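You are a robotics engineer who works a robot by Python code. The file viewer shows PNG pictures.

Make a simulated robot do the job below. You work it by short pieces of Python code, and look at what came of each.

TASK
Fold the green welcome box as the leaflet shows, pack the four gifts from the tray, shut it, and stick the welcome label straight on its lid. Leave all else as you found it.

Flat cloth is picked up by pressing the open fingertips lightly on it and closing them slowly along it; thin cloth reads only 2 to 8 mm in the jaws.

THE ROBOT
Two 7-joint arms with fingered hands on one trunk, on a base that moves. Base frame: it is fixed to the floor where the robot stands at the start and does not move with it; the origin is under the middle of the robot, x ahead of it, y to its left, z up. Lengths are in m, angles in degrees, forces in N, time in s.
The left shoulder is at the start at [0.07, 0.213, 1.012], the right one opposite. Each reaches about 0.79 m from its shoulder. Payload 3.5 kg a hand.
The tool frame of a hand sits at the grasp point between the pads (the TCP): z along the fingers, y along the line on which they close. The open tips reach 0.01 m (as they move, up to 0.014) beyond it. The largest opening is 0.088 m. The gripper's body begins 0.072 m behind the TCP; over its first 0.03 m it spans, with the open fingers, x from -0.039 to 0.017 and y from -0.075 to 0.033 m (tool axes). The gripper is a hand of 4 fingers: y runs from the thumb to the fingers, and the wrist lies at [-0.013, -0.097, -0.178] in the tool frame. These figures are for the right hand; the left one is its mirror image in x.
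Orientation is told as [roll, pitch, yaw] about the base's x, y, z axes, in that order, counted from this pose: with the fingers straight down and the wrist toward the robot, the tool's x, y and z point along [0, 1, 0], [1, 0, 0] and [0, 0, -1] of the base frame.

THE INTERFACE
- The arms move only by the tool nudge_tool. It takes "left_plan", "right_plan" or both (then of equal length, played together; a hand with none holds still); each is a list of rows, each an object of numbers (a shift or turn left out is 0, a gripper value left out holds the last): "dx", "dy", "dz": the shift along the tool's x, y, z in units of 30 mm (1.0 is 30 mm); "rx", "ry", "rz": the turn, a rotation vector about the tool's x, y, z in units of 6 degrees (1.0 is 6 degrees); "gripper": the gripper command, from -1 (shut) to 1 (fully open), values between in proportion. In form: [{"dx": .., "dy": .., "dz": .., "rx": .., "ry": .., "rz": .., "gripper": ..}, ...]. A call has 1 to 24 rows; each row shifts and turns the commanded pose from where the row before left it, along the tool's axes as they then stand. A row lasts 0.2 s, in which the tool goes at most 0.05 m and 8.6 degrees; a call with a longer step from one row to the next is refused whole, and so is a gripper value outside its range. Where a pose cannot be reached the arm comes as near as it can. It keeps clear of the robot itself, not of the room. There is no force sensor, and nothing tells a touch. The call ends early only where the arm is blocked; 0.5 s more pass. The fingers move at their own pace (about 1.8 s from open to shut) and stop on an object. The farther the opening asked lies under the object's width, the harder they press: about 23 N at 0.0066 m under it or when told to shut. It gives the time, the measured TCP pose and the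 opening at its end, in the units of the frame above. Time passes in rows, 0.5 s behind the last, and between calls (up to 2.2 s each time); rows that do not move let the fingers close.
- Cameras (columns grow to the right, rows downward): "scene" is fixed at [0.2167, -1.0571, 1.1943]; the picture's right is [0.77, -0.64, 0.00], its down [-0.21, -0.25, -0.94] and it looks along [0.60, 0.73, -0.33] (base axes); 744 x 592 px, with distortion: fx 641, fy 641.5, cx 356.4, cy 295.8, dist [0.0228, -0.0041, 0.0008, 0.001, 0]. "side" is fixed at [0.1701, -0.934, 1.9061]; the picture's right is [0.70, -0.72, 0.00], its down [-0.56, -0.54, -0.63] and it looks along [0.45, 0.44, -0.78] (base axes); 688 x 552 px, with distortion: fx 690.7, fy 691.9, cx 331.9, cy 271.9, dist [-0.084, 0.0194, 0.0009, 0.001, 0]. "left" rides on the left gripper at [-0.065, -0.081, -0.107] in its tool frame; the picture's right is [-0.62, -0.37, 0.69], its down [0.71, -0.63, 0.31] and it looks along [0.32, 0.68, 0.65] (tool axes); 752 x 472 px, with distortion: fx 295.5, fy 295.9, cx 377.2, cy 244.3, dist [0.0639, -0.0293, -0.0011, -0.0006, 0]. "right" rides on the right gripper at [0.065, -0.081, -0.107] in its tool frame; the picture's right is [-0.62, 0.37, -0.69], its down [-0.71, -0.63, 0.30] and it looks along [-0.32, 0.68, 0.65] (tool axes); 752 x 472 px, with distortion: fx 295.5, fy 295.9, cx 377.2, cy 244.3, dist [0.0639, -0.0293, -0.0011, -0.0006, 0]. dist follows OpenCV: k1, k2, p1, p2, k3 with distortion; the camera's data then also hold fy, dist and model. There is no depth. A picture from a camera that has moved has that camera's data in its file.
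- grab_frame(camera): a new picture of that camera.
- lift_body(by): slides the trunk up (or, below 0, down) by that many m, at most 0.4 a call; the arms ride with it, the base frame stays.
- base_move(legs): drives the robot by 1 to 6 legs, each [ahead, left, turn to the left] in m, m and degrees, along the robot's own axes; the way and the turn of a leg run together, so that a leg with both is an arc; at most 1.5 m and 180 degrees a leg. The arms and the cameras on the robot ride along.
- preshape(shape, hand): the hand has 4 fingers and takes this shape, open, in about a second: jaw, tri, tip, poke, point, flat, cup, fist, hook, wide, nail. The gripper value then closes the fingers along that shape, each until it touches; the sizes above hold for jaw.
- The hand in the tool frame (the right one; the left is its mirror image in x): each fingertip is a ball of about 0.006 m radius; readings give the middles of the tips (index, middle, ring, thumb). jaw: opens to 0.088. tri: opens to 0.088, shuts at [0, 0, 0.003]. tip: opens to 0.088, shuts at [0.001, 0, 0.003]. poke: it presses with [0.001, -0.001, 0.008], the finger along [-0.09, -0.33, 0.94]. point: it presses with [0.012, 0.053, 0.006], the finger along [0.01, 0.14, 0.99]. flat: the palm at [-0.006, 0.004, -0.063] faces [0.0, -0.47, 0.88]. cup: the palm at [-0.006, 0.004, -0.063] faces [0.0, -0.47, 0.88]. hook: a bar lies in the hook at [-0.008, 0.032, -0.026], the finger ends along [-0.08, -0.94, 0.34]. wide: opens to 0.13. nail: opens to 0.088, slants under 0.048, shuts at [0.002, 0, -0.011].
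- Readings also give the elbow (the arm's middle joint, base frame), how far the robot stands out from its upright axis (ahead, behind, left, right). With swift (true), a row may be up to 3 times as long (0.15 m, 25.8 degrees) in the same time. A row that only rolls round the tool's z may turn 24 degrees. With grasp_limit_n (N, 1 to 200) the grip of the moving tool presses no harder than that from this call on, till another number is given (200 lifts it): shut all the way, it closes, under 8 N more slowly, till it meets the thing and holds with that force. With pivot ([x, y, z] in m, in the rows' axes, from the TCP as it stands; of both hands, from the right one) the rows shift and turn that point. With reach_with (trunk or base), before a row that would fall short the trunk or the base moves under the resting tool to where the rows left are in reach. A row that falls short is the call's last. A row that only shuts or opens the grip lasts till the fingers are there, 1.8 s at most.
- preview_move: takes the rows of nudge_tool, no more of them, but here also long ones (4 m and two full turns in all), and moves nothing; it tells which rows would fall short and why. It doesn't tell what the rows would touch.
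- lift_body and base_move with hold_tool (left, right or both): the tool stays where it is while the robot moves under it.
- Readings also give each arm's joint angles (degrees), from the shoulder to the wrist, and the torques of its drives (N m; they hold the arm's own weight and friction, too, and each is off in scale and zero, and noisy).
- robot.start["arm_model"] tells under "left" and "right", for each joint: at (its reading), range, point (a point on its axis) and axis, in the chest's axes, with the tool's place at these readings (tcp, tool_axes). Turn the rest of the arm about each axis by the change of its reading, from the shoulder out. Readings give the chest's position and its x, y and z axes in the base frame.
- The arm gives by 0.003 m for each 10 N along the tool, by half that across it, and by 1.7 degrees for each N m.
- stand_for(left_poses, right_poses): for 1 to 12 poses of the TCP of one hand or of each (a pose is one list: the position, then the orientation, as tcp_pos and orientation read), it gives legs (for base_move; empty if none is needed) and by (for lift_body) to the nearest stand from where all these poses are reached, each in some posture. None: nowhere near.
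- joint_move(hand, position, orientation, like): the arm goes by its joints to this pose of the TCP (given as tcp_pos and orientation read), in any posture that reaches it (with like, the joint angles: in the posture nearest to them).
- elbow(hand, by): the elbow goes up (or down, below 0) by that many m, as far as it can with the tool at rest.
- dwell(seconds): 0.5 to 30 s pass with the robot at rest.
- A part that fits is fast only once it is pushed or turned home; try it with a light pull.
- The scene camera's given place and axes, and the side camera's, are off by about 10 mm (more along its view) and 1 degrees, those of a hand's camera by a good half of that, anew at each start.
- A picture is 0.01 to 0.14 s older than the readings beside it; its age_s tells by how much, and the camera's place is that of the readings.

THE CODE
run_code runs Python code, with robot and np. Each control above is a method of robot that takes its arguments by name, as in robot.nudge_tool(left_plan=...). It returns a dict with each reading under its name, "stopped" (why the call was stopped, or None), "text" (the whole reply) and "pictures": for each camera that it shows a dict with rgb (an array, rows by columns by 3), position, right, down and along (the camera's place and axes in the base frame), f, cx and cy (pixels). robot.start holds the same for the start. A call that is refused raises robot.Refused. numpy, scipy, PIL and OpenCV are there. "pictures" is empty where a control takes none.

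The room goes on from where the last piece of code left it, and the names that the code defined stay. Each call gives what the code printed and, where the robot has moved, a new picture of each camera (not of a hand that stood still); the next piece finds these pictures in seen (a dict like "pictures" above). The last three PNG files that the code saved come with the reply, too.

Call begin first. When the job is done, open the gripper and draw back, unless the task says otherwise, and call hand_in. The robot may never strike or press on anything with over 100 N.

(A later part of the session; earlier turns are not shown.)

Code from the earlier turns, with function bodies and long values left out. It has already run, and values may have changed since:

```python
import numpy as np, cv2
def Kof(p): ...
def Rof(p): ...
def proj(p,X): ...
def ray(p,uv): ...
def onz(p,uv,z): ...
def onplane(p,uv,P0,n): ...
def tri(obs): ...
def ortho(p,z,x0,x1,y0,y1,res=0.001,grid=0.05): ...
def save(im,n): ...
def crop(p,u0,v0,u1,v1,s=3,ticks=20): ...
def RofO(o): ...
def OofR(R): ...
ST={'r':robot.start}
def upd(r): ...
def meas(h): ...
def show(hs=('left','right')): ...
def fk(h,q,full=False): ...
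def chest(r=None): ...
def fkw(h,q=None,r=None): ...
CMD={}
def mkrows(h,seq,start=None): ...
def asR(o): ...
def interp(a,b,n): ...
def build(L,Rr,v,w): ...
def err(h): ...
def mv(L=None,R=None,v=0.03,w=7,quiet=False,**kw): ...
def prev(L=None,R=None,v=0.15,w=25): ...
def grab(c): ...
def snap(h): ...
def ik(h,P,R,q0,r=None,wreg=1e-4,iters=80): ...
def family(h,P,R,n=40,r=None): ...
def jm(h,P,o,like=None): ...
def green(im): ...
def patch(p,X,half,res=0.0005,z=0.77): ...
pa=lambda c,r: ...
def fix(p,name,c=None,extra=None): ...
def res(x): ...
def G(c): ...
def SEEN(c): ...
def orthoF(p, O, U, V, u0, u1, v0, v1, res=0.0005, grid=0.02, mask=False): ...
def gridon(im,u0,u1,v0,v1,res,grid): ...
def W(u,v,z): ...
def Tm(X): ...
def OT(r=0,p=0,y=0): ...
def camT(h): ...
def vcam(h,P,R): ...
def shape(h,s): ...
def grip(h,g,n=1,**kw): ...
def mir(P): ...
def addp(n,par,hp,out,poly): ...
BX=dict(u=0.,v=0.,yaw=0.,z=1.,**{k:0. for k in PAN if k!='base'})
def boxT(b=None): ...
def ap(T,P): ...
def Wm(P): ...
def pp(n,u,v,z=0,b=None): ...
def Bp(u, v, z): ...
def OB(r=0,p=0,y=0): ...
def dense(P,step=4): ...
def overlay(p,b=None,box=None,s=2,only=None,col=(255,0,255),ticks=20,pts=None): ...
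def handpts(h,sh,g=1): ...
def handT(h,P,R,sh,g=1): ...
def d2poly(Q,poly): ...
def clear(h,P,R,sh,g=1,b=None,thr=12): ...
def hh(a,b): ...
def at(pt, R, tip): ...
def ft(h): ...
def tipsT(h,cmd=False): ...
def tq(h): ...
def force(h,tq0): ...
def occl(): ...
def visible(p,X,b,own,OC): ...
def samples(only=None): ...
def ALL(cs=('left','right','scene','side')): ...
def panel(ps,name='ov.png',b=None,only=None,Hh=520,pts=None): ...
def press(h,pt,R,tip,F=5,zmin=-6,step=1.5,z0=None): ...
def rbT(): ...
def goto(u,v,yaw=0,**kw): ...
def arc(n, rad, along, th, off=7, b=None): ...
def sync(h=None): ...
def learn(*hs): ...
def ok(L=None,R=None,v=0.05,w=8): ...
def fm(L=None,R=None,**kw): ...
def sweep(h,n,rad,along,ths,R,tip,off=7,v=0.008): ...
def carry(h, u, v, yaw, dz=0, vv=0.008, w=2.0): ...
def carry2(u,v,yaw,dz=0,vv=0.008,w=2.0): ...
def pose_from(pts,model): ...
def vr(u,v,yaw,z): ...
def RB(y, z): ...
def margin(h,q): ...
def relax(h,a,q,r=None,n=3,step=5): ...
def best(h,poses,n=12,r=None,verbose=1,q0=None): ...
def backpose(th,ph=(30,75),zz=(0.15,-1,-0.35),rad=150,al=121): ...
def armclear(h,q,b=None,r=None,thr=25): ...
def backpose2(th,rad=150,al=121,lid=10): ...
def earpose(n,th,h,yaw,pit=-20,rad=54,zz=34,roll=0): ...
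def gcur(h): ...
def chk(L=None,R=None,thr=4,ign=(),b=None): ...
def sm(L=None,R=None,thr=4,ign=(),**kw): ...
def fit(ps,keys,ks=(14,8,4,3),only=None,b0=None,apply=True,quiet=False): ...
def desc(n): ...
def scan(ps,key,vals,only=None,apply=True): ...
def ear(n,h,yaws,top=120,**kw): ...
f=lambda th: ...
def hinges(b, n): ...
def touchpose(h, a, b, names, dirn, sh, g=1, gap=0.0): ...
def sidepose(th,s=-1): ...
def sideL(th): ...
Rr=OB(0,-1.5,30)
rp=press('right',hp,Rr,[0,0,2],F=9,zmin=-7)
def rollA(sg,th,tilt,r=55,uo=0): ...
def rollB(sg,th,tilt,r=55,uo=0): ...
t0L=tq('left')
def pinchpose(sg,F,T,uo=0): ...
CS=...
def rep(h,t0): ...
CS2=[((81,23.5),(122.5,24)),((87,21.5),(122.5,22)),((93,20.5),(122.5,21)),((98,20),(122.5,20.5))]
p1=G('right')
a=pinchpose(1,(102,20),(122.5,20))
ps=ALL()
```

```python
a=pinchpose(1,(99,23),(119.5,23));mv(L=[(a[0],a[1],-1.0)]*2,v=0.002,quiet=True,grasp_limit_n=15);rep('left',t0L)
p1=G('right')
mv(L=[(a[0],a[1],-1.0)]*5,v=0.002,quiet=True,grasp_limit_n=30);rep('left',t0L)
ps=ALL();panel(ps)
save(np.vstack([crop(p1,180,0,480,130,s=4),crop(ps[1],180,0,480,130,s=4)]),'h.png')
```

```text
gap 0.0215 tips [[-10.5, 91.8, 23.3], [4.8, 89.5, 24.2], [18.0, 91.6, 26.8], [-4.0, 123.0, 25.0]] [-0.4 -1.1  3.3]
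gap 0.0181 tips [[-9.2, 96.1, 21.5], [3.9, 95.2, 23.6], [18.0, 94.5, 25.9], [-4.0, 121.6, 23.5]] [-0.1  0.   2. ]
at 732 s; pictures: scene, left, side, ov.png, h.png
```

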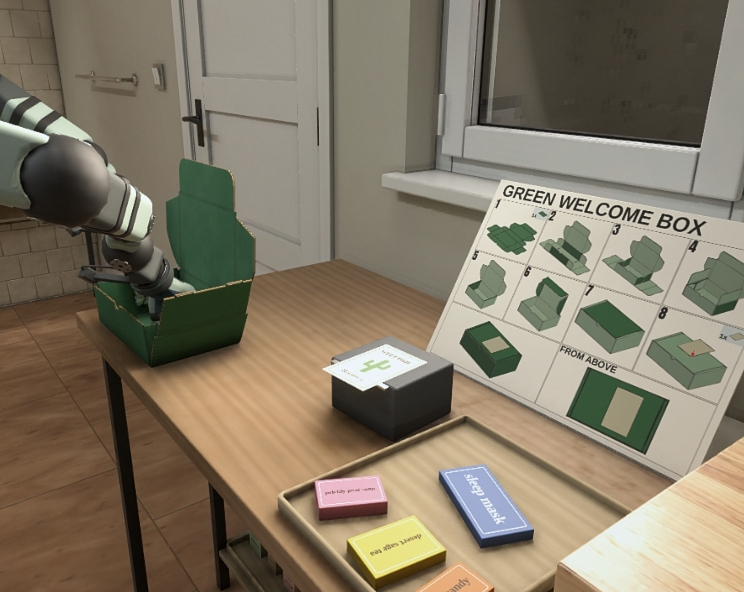

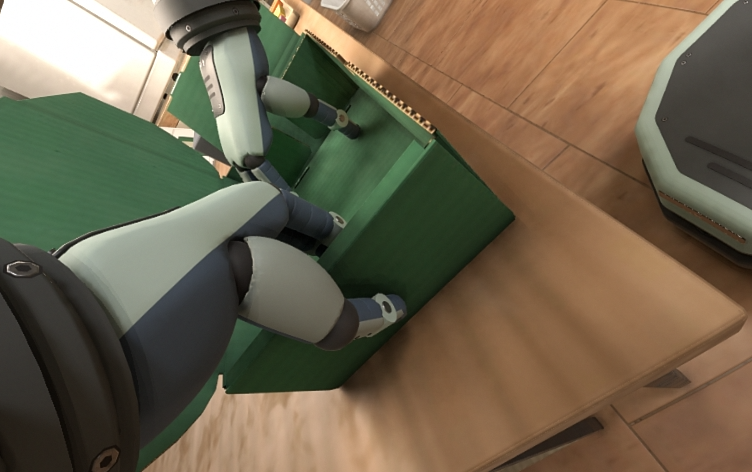

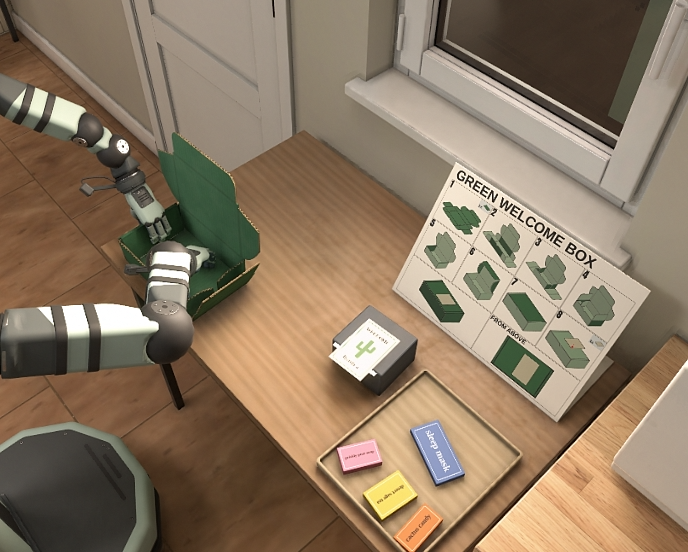

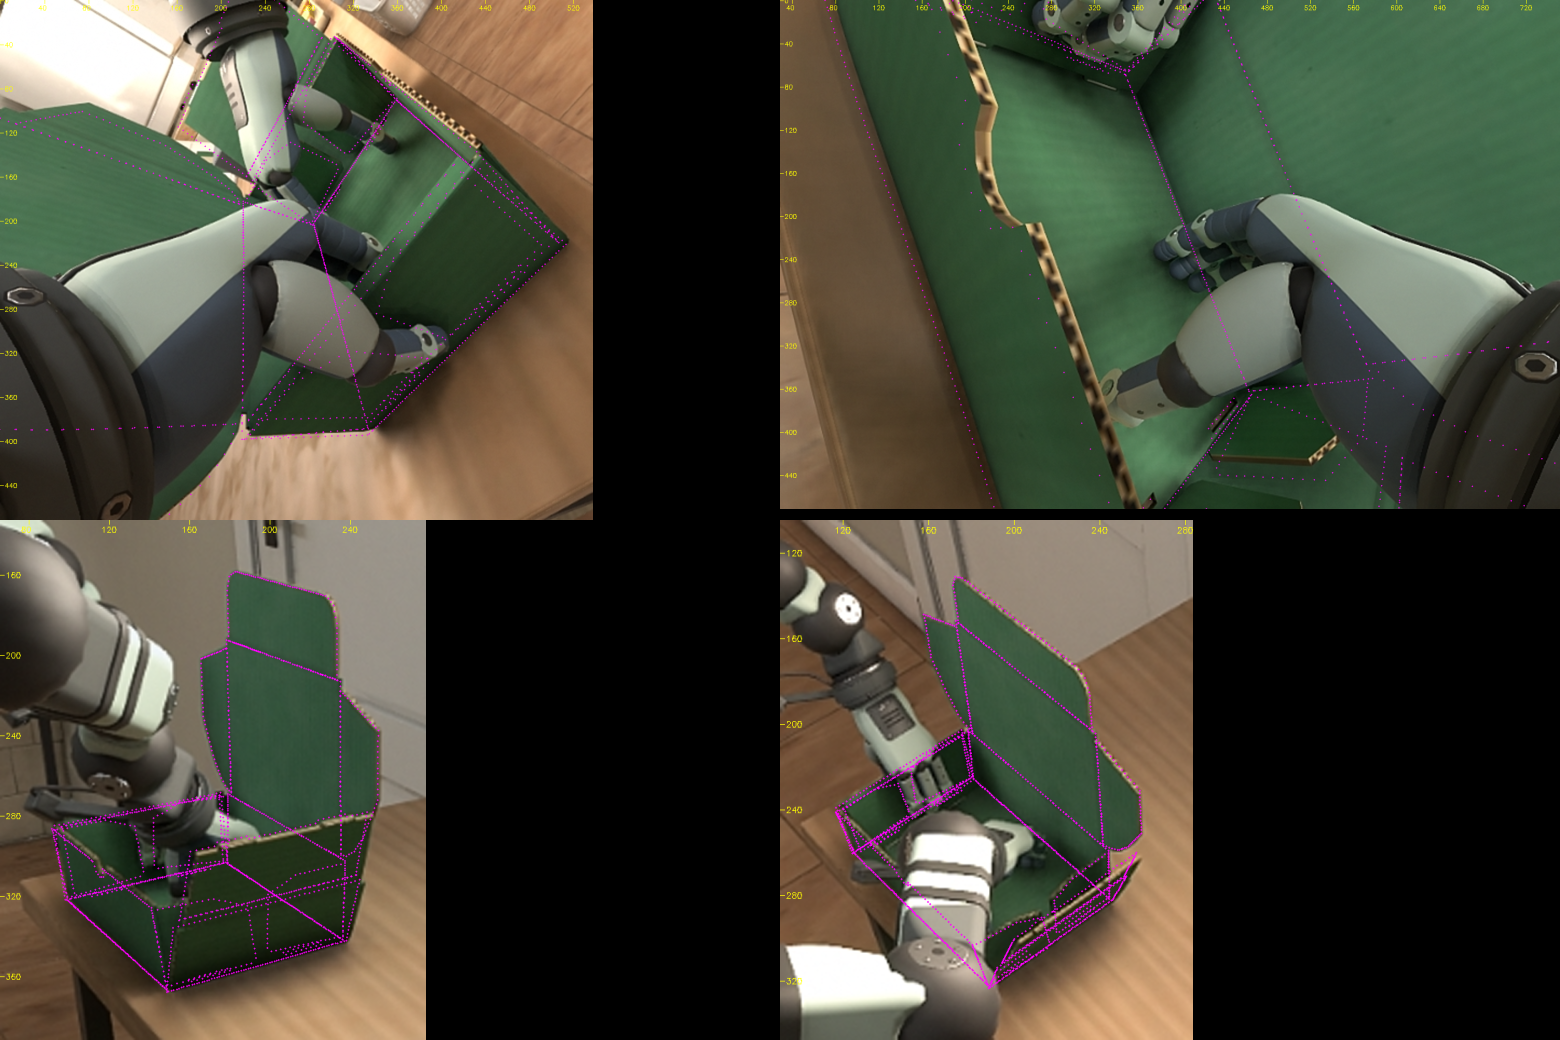

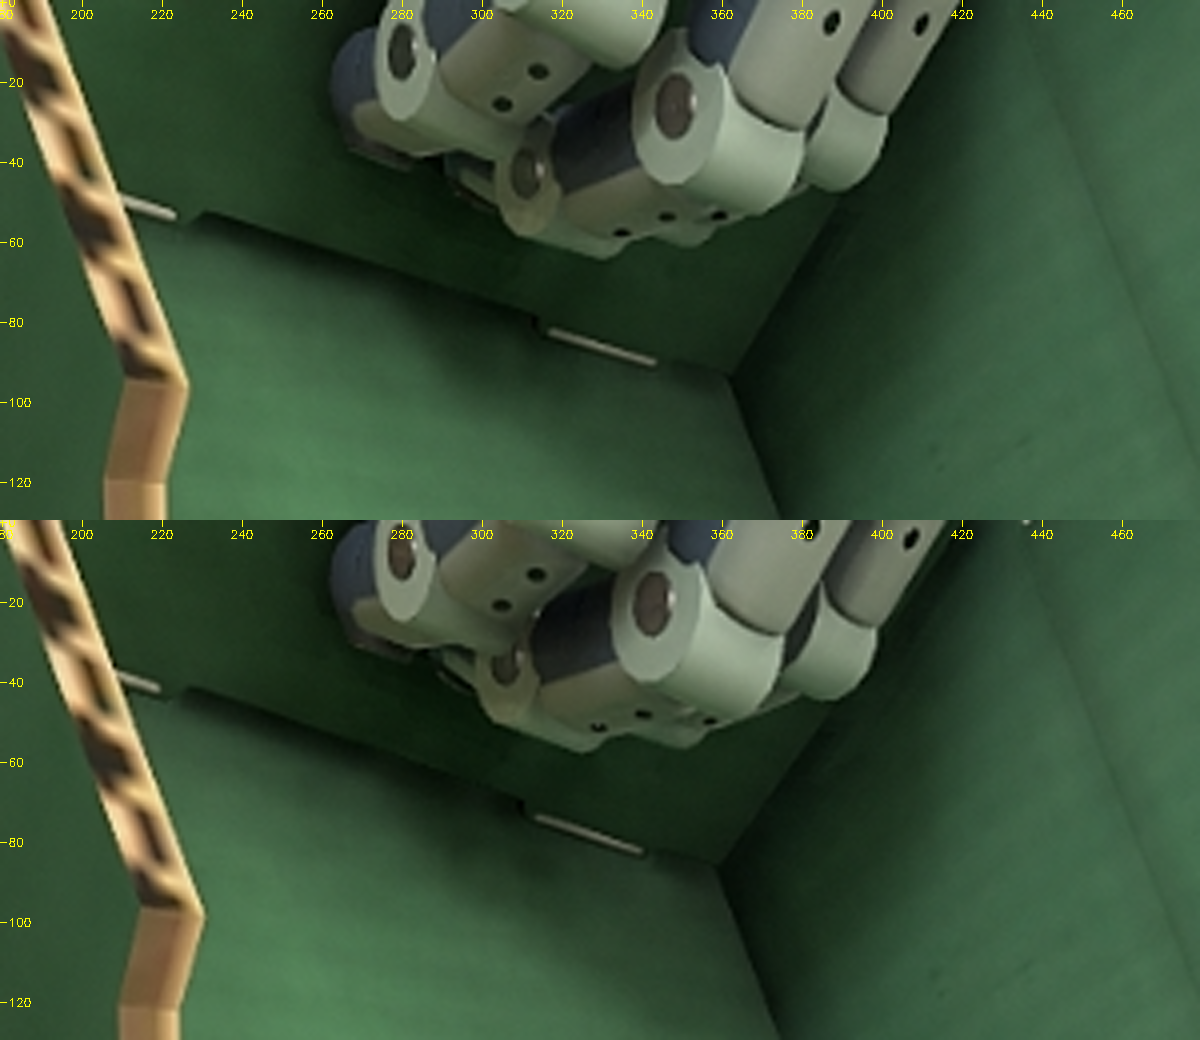

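```python
upd(robot.dwell(seconds=2));rep('left',t0L)
p2=G('right')
Bi=np.linalg.inv(boxT()['base'])
def toB(p,uv,z=3): return np.round(ap(Bi,Tm(onz(p,uv,Wm([0,0,z])[2]))),1)
for pp_,uvs in((p1,[(317.5,82),(343.5,89.5),(223,53)]),(ps[1],[(314,74),(340,82.5),(219,42)])):
    print([toB(pp_,uv).tolist() for uv in uvs])
save(np.vstack([crop(ps[1],180,0,480,130,s=4),crop(p2,180,0,480,130,s=4)]),'h.png')
print(ST['r']['left_joint torques'])
```

```text
gap 0.0134 tips [[-11.3, 103.6, 22.5], [5.1, 102.4, 25.2], [19.7, 103.5, 24.8], [-2.3, 119.5, 23.5]] [0.5 3.8 0.4]
[[[32.3, 87.8, 2.0]], [[55.2, 88.2, 2.0]], [[-24.6, 87.7, 2.0]]]
[[[32.5, 95.0, 2.0]], [[55.0, 95.2, 2.0]], [[-24.3, 95.0, 2.0]]]
[12.98, -2.68, 5.57, 0.35, -0.94, -0.63, 0.02]
at 735 s; pictures: scene, left, side, h.png
```

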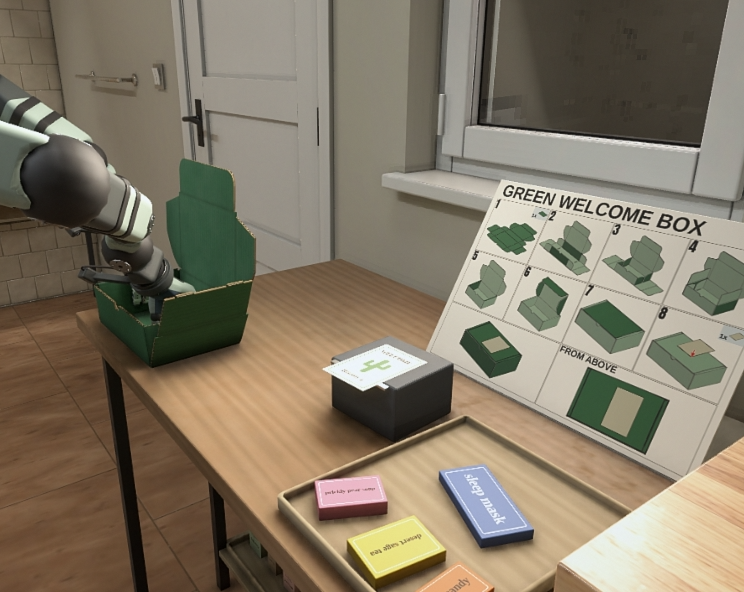

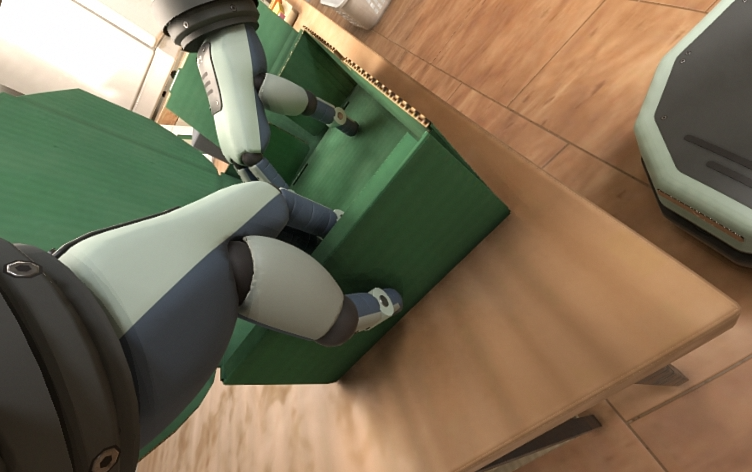

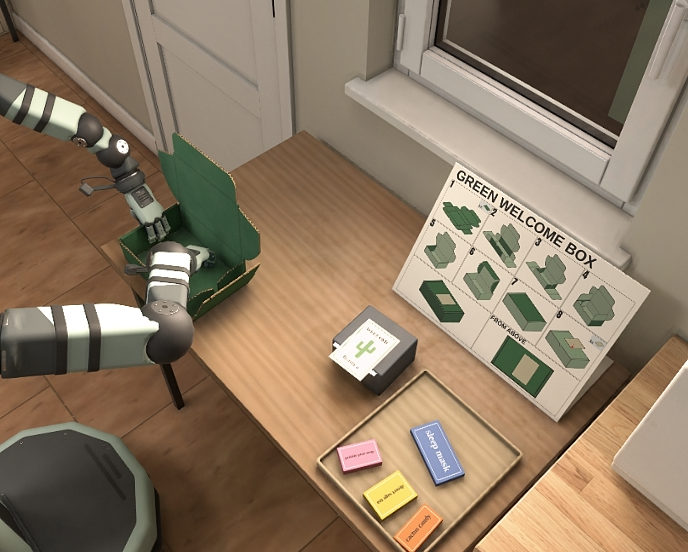

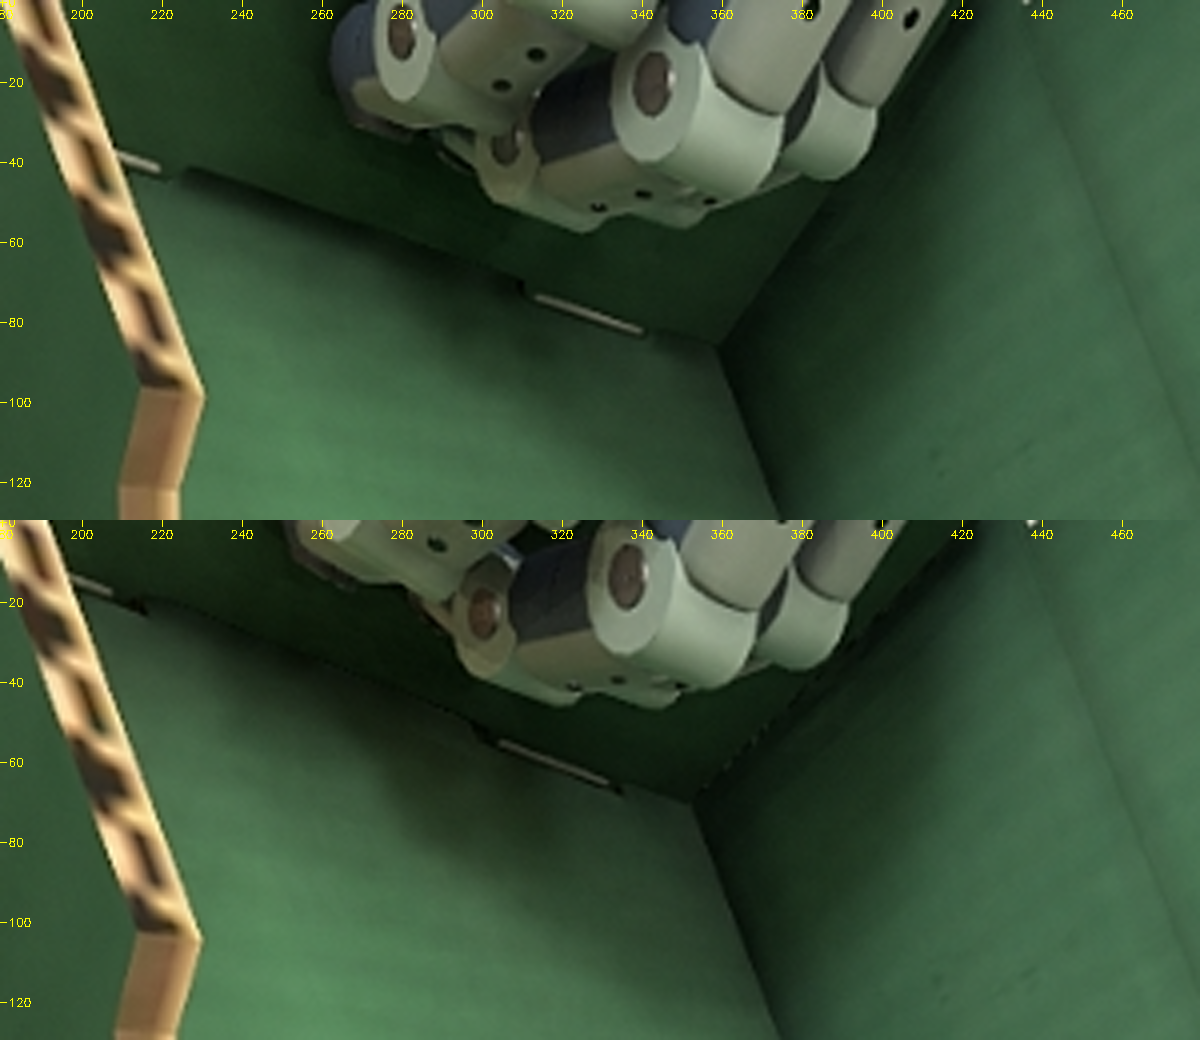

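```python
a=pinchpose(1,(85,24),(135,24));mv(L=[(CMD['left'][0],CMD['left'][1],a[2])],quiet=True);mv(L=[a,a],v=0.003,quiet=True);rep('left',t0L)
mv(L=at(Bp(0,108,110),OB(0,0,-90),[6,0,2]),v=0.02)
upd(robot.dwell(seconds=1.5))
ps=ALL()
BX['F']=89;BX['B']=88;BX['eFL']=90;BX['eBL']=90
fit(ps,['u','v','yaw','F','B','lid','SR'])
panel(ps)
save(np.vstack([crop(p2,180,0,480,130,s=4),crop(ps[1],180,0,480,130,s=4)]),'h.png')
```

```text
gap 0.0375 tips [[-9.6, 87.0, 24.6], [4.5, 85.2, 24.5], [18.4, 85.4, 28.2], [-4.8, 136.6, 25.1]] [-0.9  0.9 -0.7]
left [0.613, 0.0456, 0.8742] [0.0, -0.1, -90.9] gap 0.0375 err mm [ 0.4  0.4 -0.6] deg [-0.1  0.   0.1]
fit {'u': '-94.5±0.2', 'v': '68.1±0.2', 'yaw': '1.2±0.1', 'F': '88.4±0.3', 'B': '87.8±0.5', 'lid': '-1.9±0.6', 'SR': '66.6±0.2'} rms 0.84
at 742 s; pictures: scene, left, side, ov.png, h.png
```

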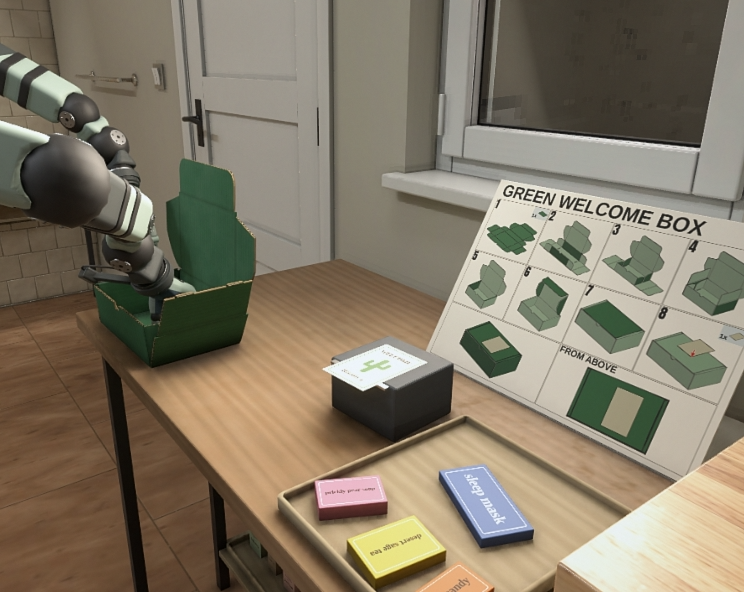

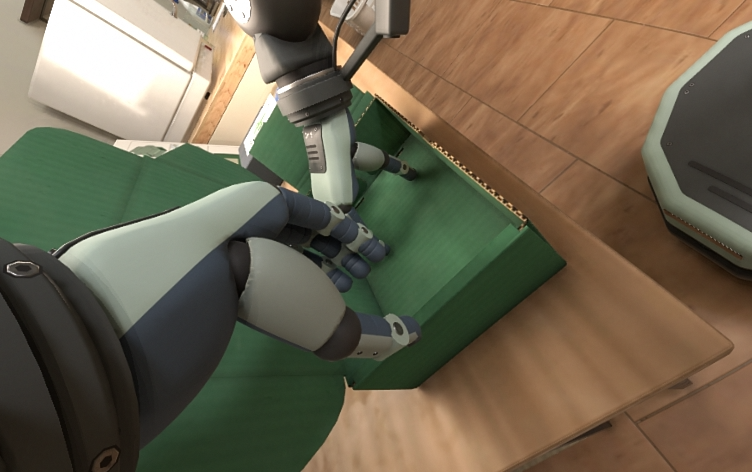

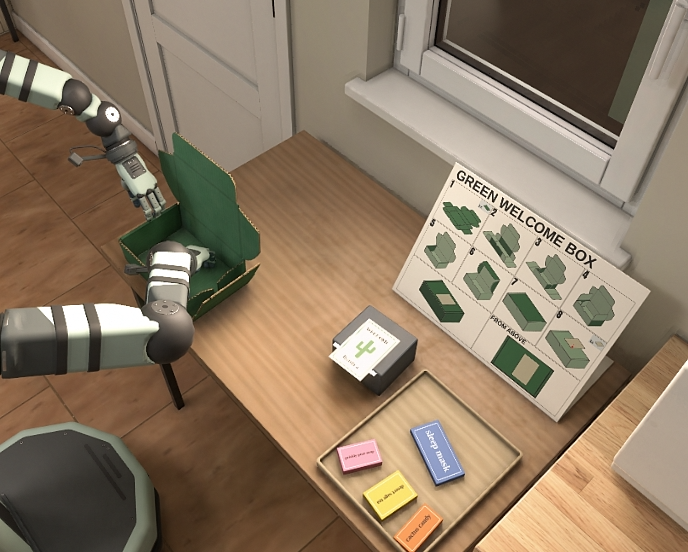

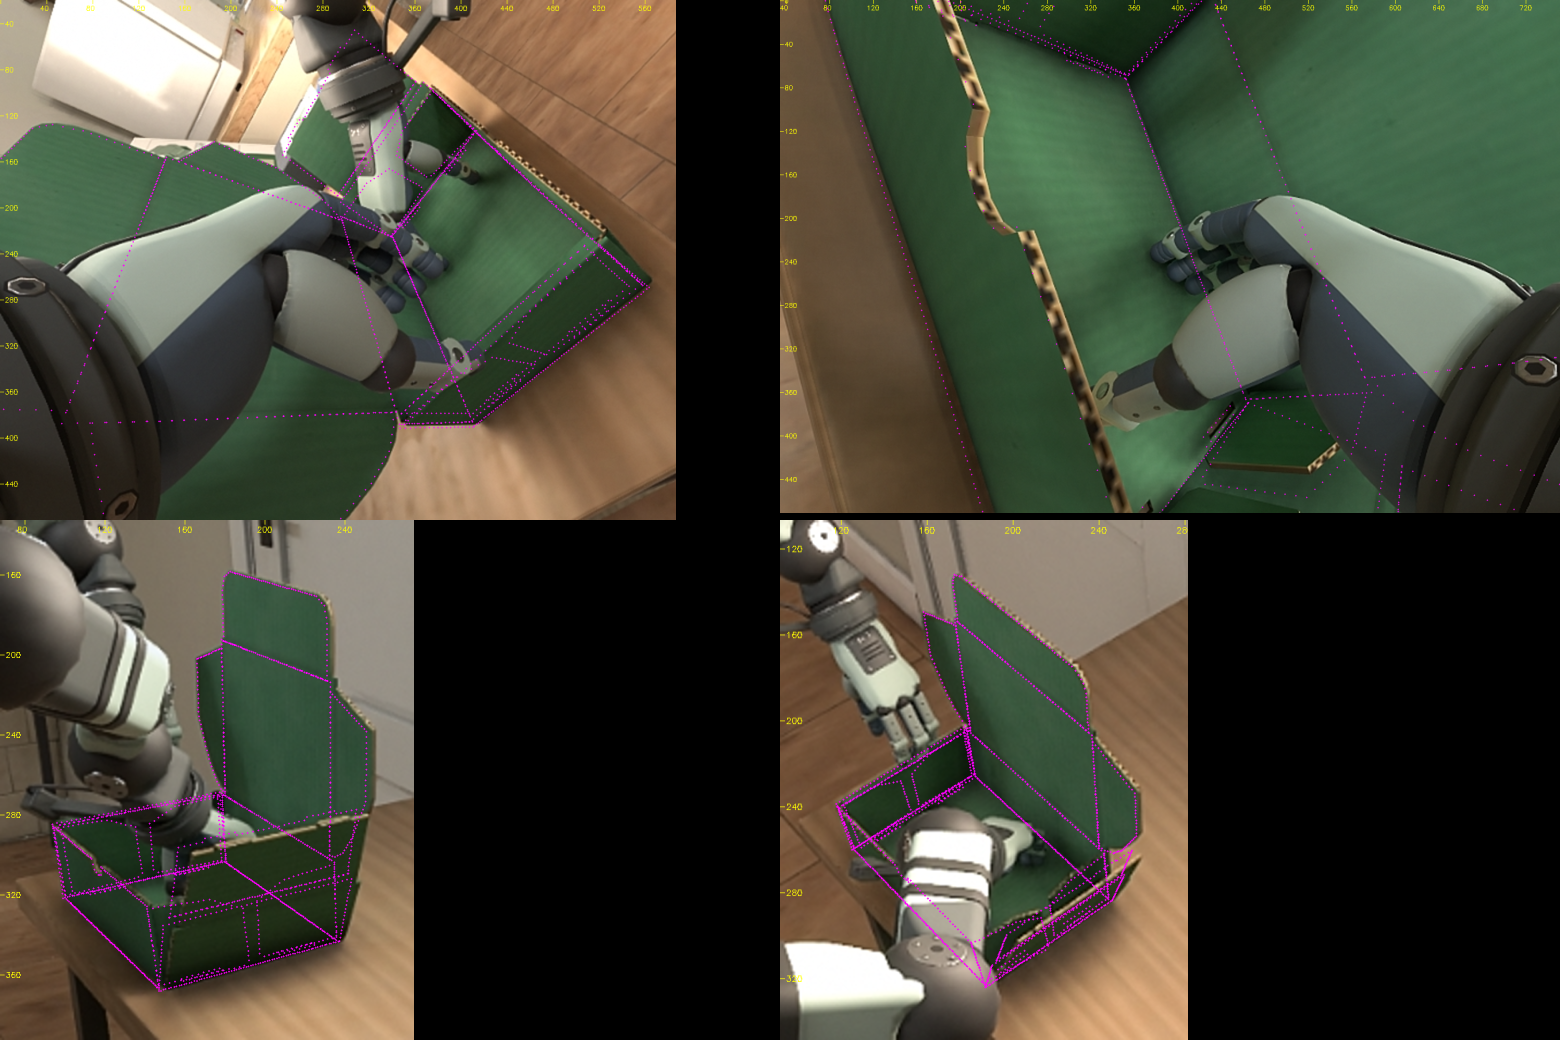

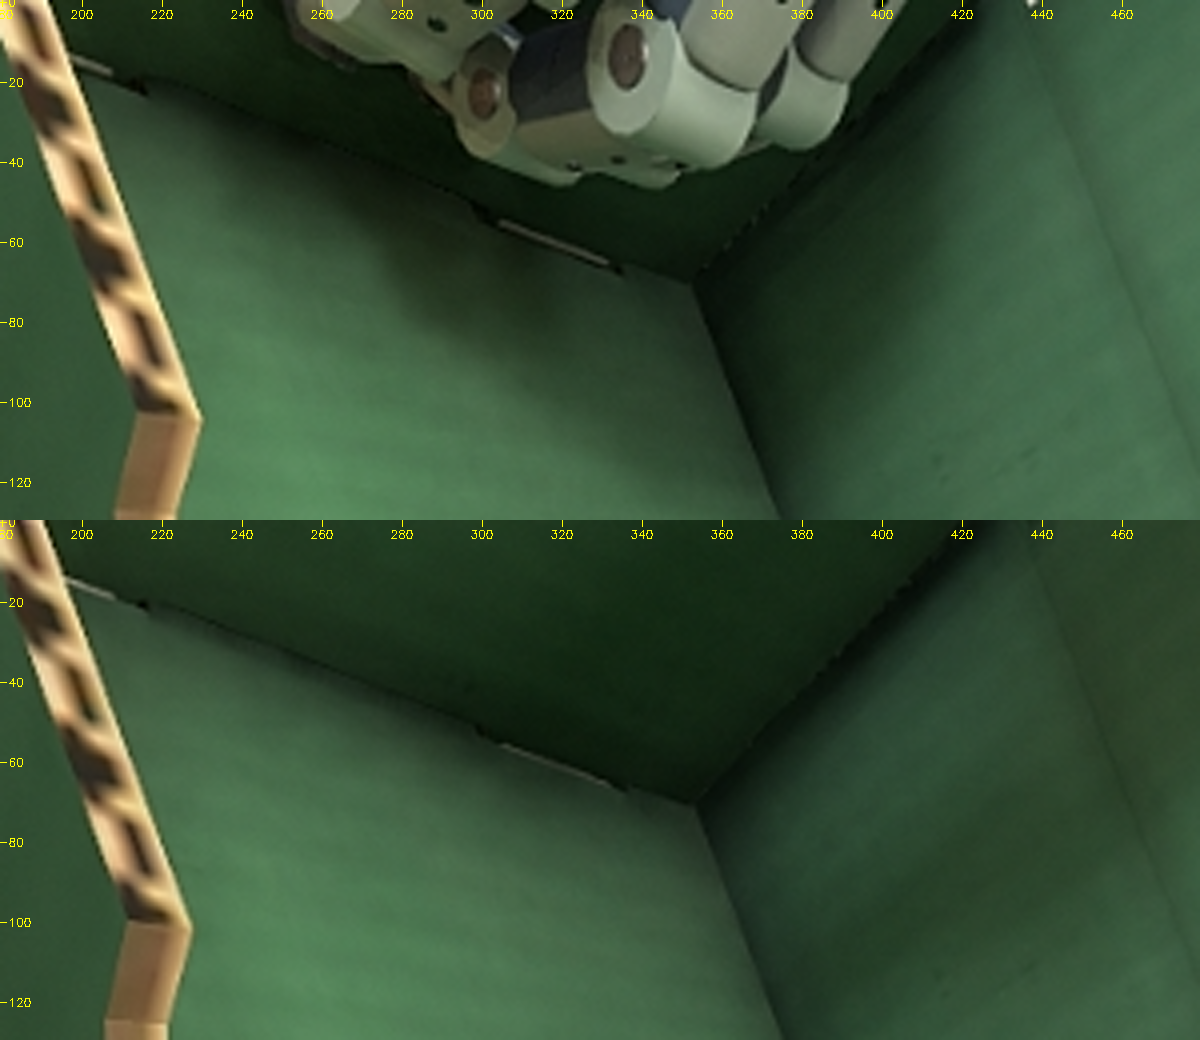

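```python
mv(R=at(rp+[0,0,25],Rr,[0,0,2]),v=0.012,quiet=True)
A=[rollA(-1,t,35) for t in (55,70,80,90)]+[rollB(-1,t,k) for t,k in ((15,35),(30,35),(45,33),(60,30),(75,27),(90,25))]+[pinchpose(-1,*c)[:2] for c in CS+CS2]
W1=[at(Bp(-2,-35,170),Rr,[0,0,2]),at(Bp(-5,-150,190),OB(0,-5,65),[0,0,2]),at(Bp(0,-235,165),OB(0,-20,90),[-9,50,2]),rollA(-1,55,35)]
print(best('right',W1+A,q0=ST['r']['right_joint angles']))
print(chk(R=W1),ok(R=W1))
```

```text
right 5 [102.  29.  70. 104.  45.  19. -52.] [  86.   26.   57.   68.   26.  -33. -125.] 325
[101.8491  29.0059  70.3196 103.8901  44.5783  18.6075 -51.6065]
{} True
at 744 s; pictures: scene, right, side
```

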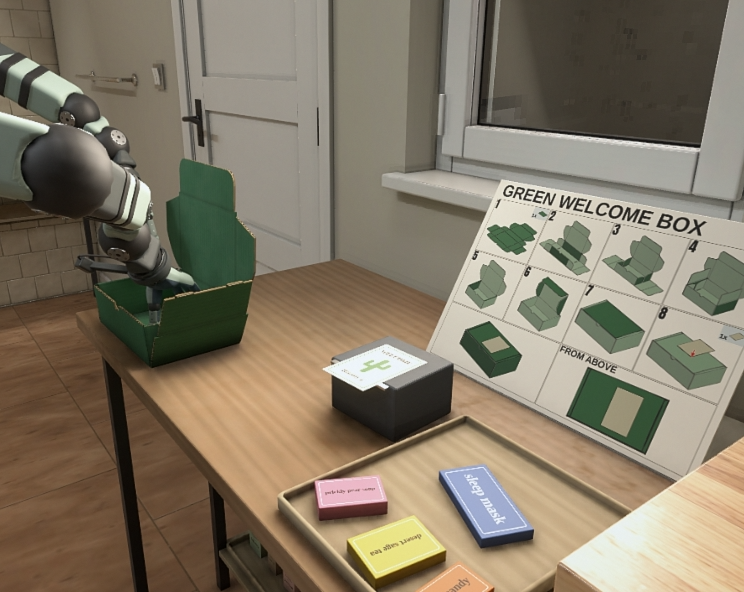

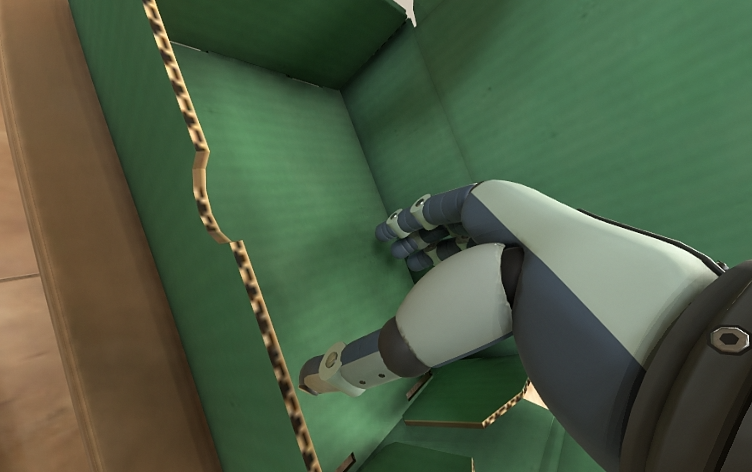

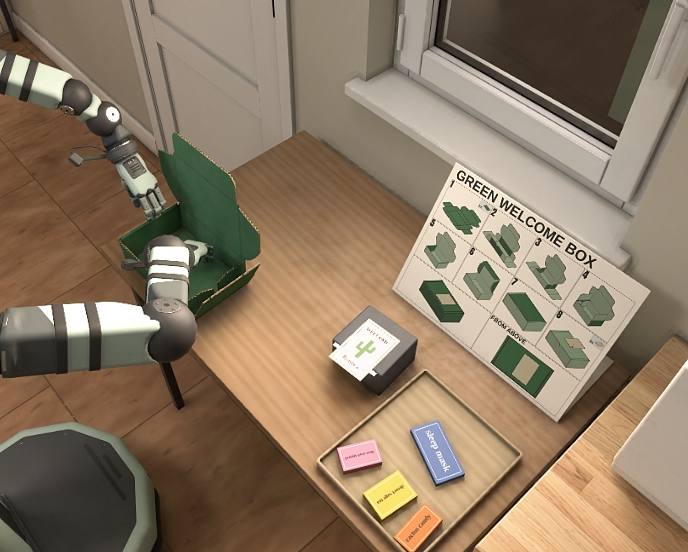

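```python
sm(R=W1[:3]);grip('right',1)
Rl=OB(0,-1.5,-30)
grip('left',0.7)
sm(L=[at(Bp(-2,60,110),OB(0,-1.5,-50),[0,0,2]),at(Bp(-2,40,100),Rl,[0,0,2])])
ps=ALL();fit(ps,['u','v','yaw','F','B','lid','SR','eFR','eBR']);panel(ps)
print(ok(R=A))
```

```text
right [0.597, -0.3468, 0.9119] [0.2, -20.0, 87.6] gap 0.0735 err mm [-0.1 -0.1 -0.7] deg [ 0.   0.2 -0.2]
left [0.6179, -0.0233, 0.8654] [-0.1, -1.4, -32.0] gap 0.073 err mm [2.  1.1 0.6] deg [-0.   0.1  0.1]
fit {'u': '-93.5±0.1', 'v': '68.5±0.2', 'yaw': '1.8±0.1', 'F': '88.6±0.2', 'B': '87.8±0.4', 'lid': '-1.8±0.5', 'SR': '62.2±0.2', 'eFR': '85.6±0.8', 'eBR': '90.8±0.5'} rms 0.75
True
at 753 s; pictures: scene, right, left, side, ov.png
```

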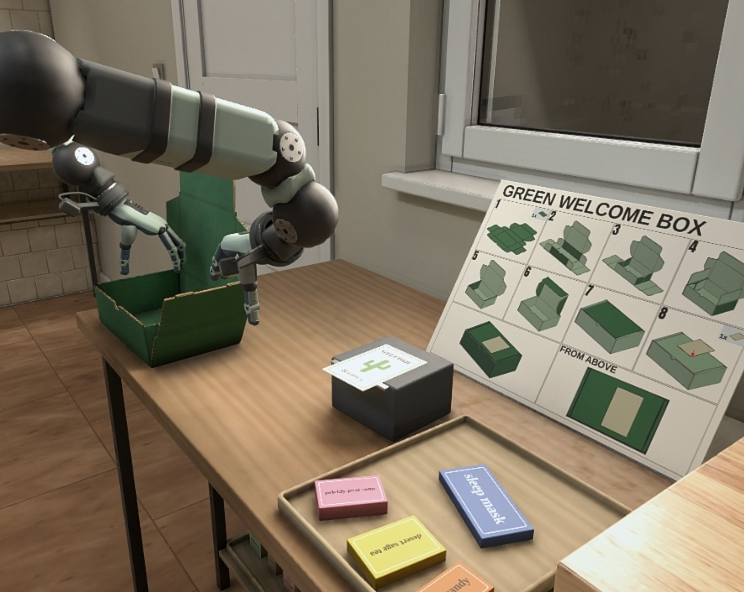

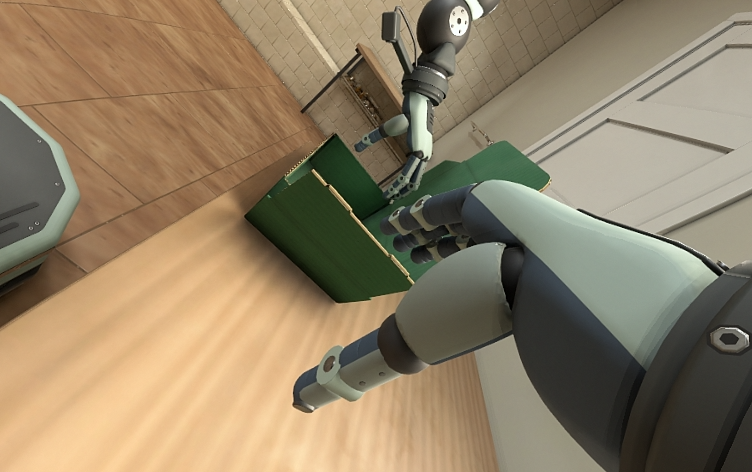

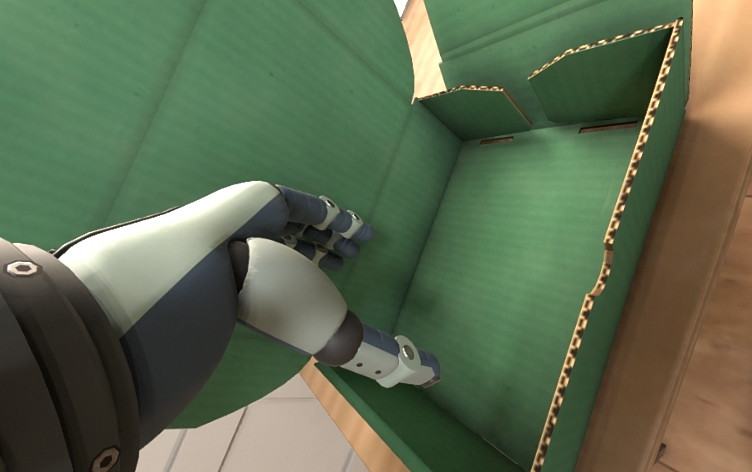

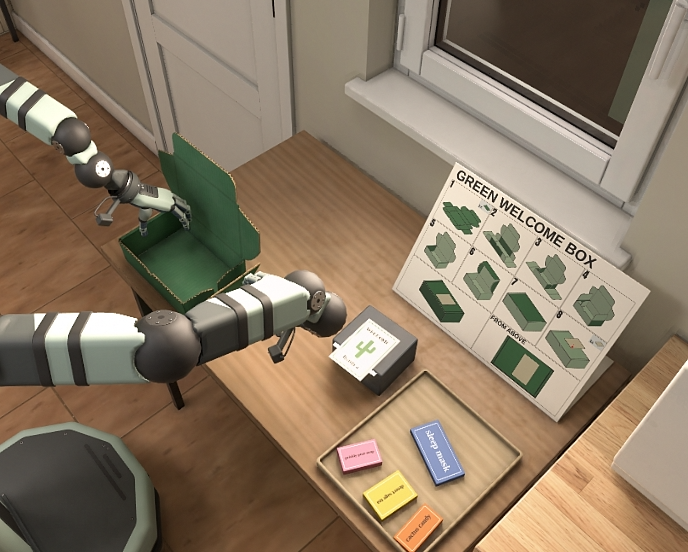

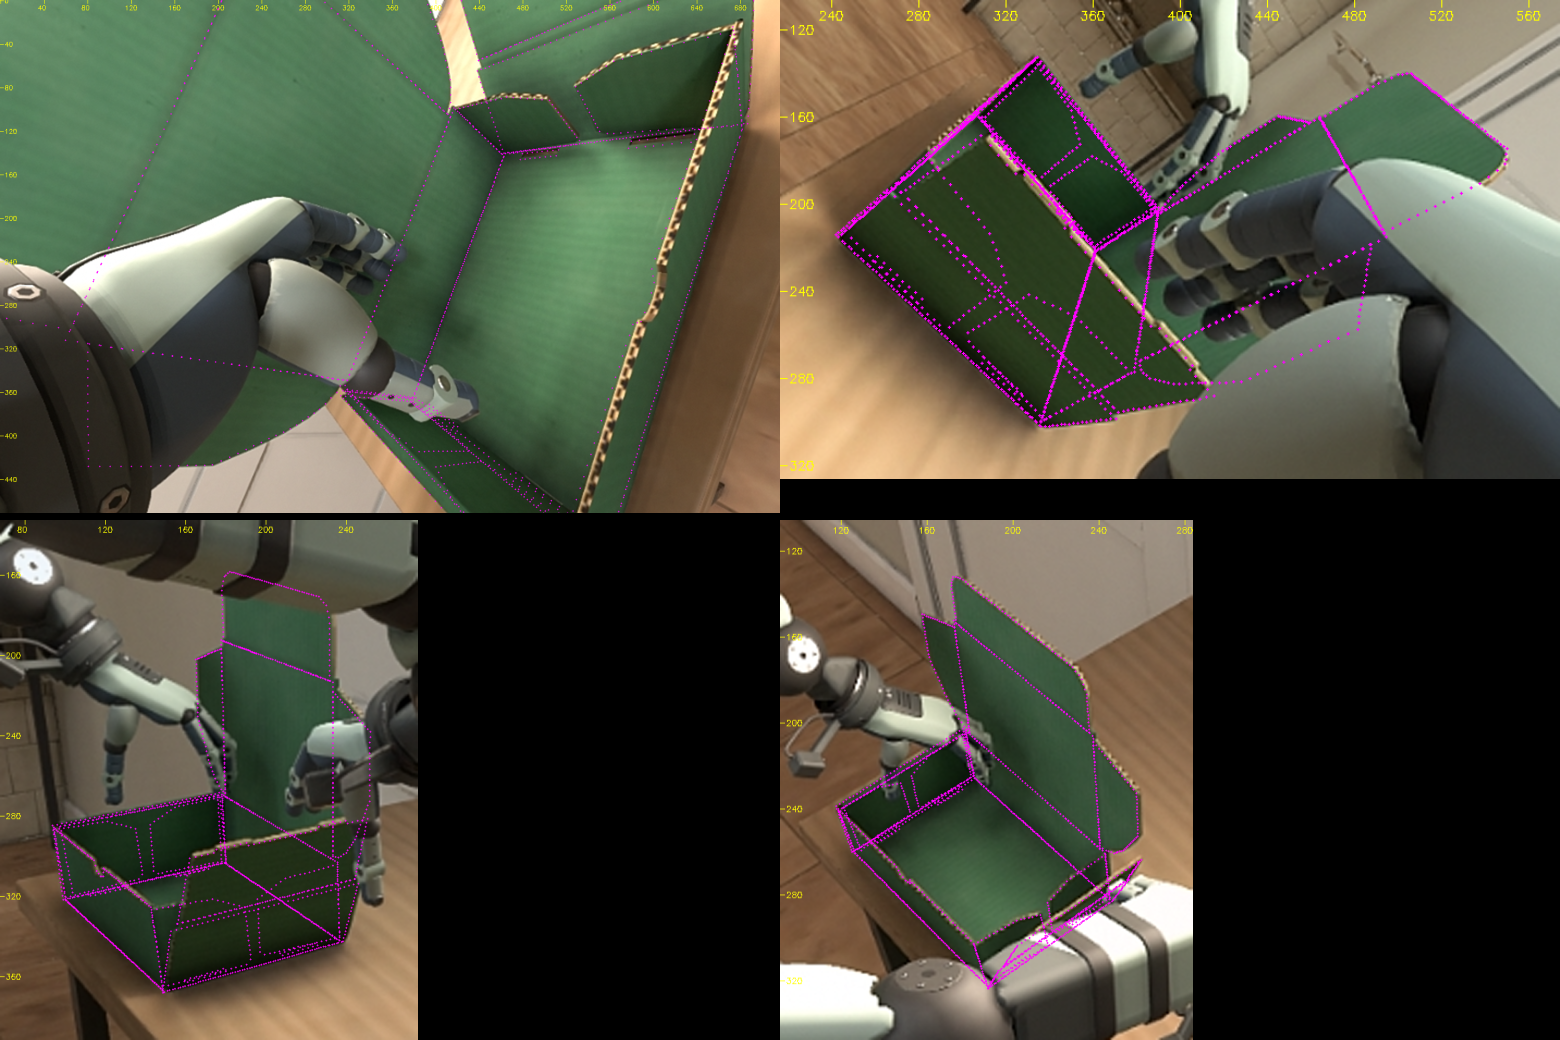

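```python
Rl=OB(0,-1.5,-30)
sm(L=at(Bp(-2,40,25),Rl,[0,0,2]),quiet=True)
lp=press('left',Bp(-2,40,7),Rl,[0,0,2],F=9,zmin=-7)
sm(R=rollA(-1,52,35))
t0R=tq('right')
mv(R=[rollA(-1,t,35) for t in (60,68,76,83,90)],v=0.008,quiet=True);print(force('right',t0R))
mv(R=[rollB(-1,t,k) for t,k in ((10,35),(20,35),(30,35),(45,33),(60,30),(75,27),(90,25))],v=0.006,quiet=True);print(force('right',t0R))
BX['SR']=90;BX['TR']=45;BX['IR']=45;BX['eFR']=90;BX['eBR']=90
ps=ALL();fit(ps[:2],['u','v','yaw','SR','IR']);panel(ps)
```

```text
left pressed dz -5.5 F [ 0.2  0.7 10.2]
right [0.6019, -0.309, 0.8353] [0.0, -35.1, 88.4] gap 0.0856 err mm [-0.5 -1.3 -0.4] deg [ 0.1 -0.  -0.2]
[-0.6925 -4.0409 -1.1538]
[-0.3019 -4.0528  0.7127]
fit {'u': '-93.3±0.1', 'v': '67.6±0.2', 'yaw': '2.1±0.1', 'SR': '90.9±0.8', 'IR': '45.5±1.4'} rms 0.52
at 768 s; pictures: scene, right, left, side, ov.png
```

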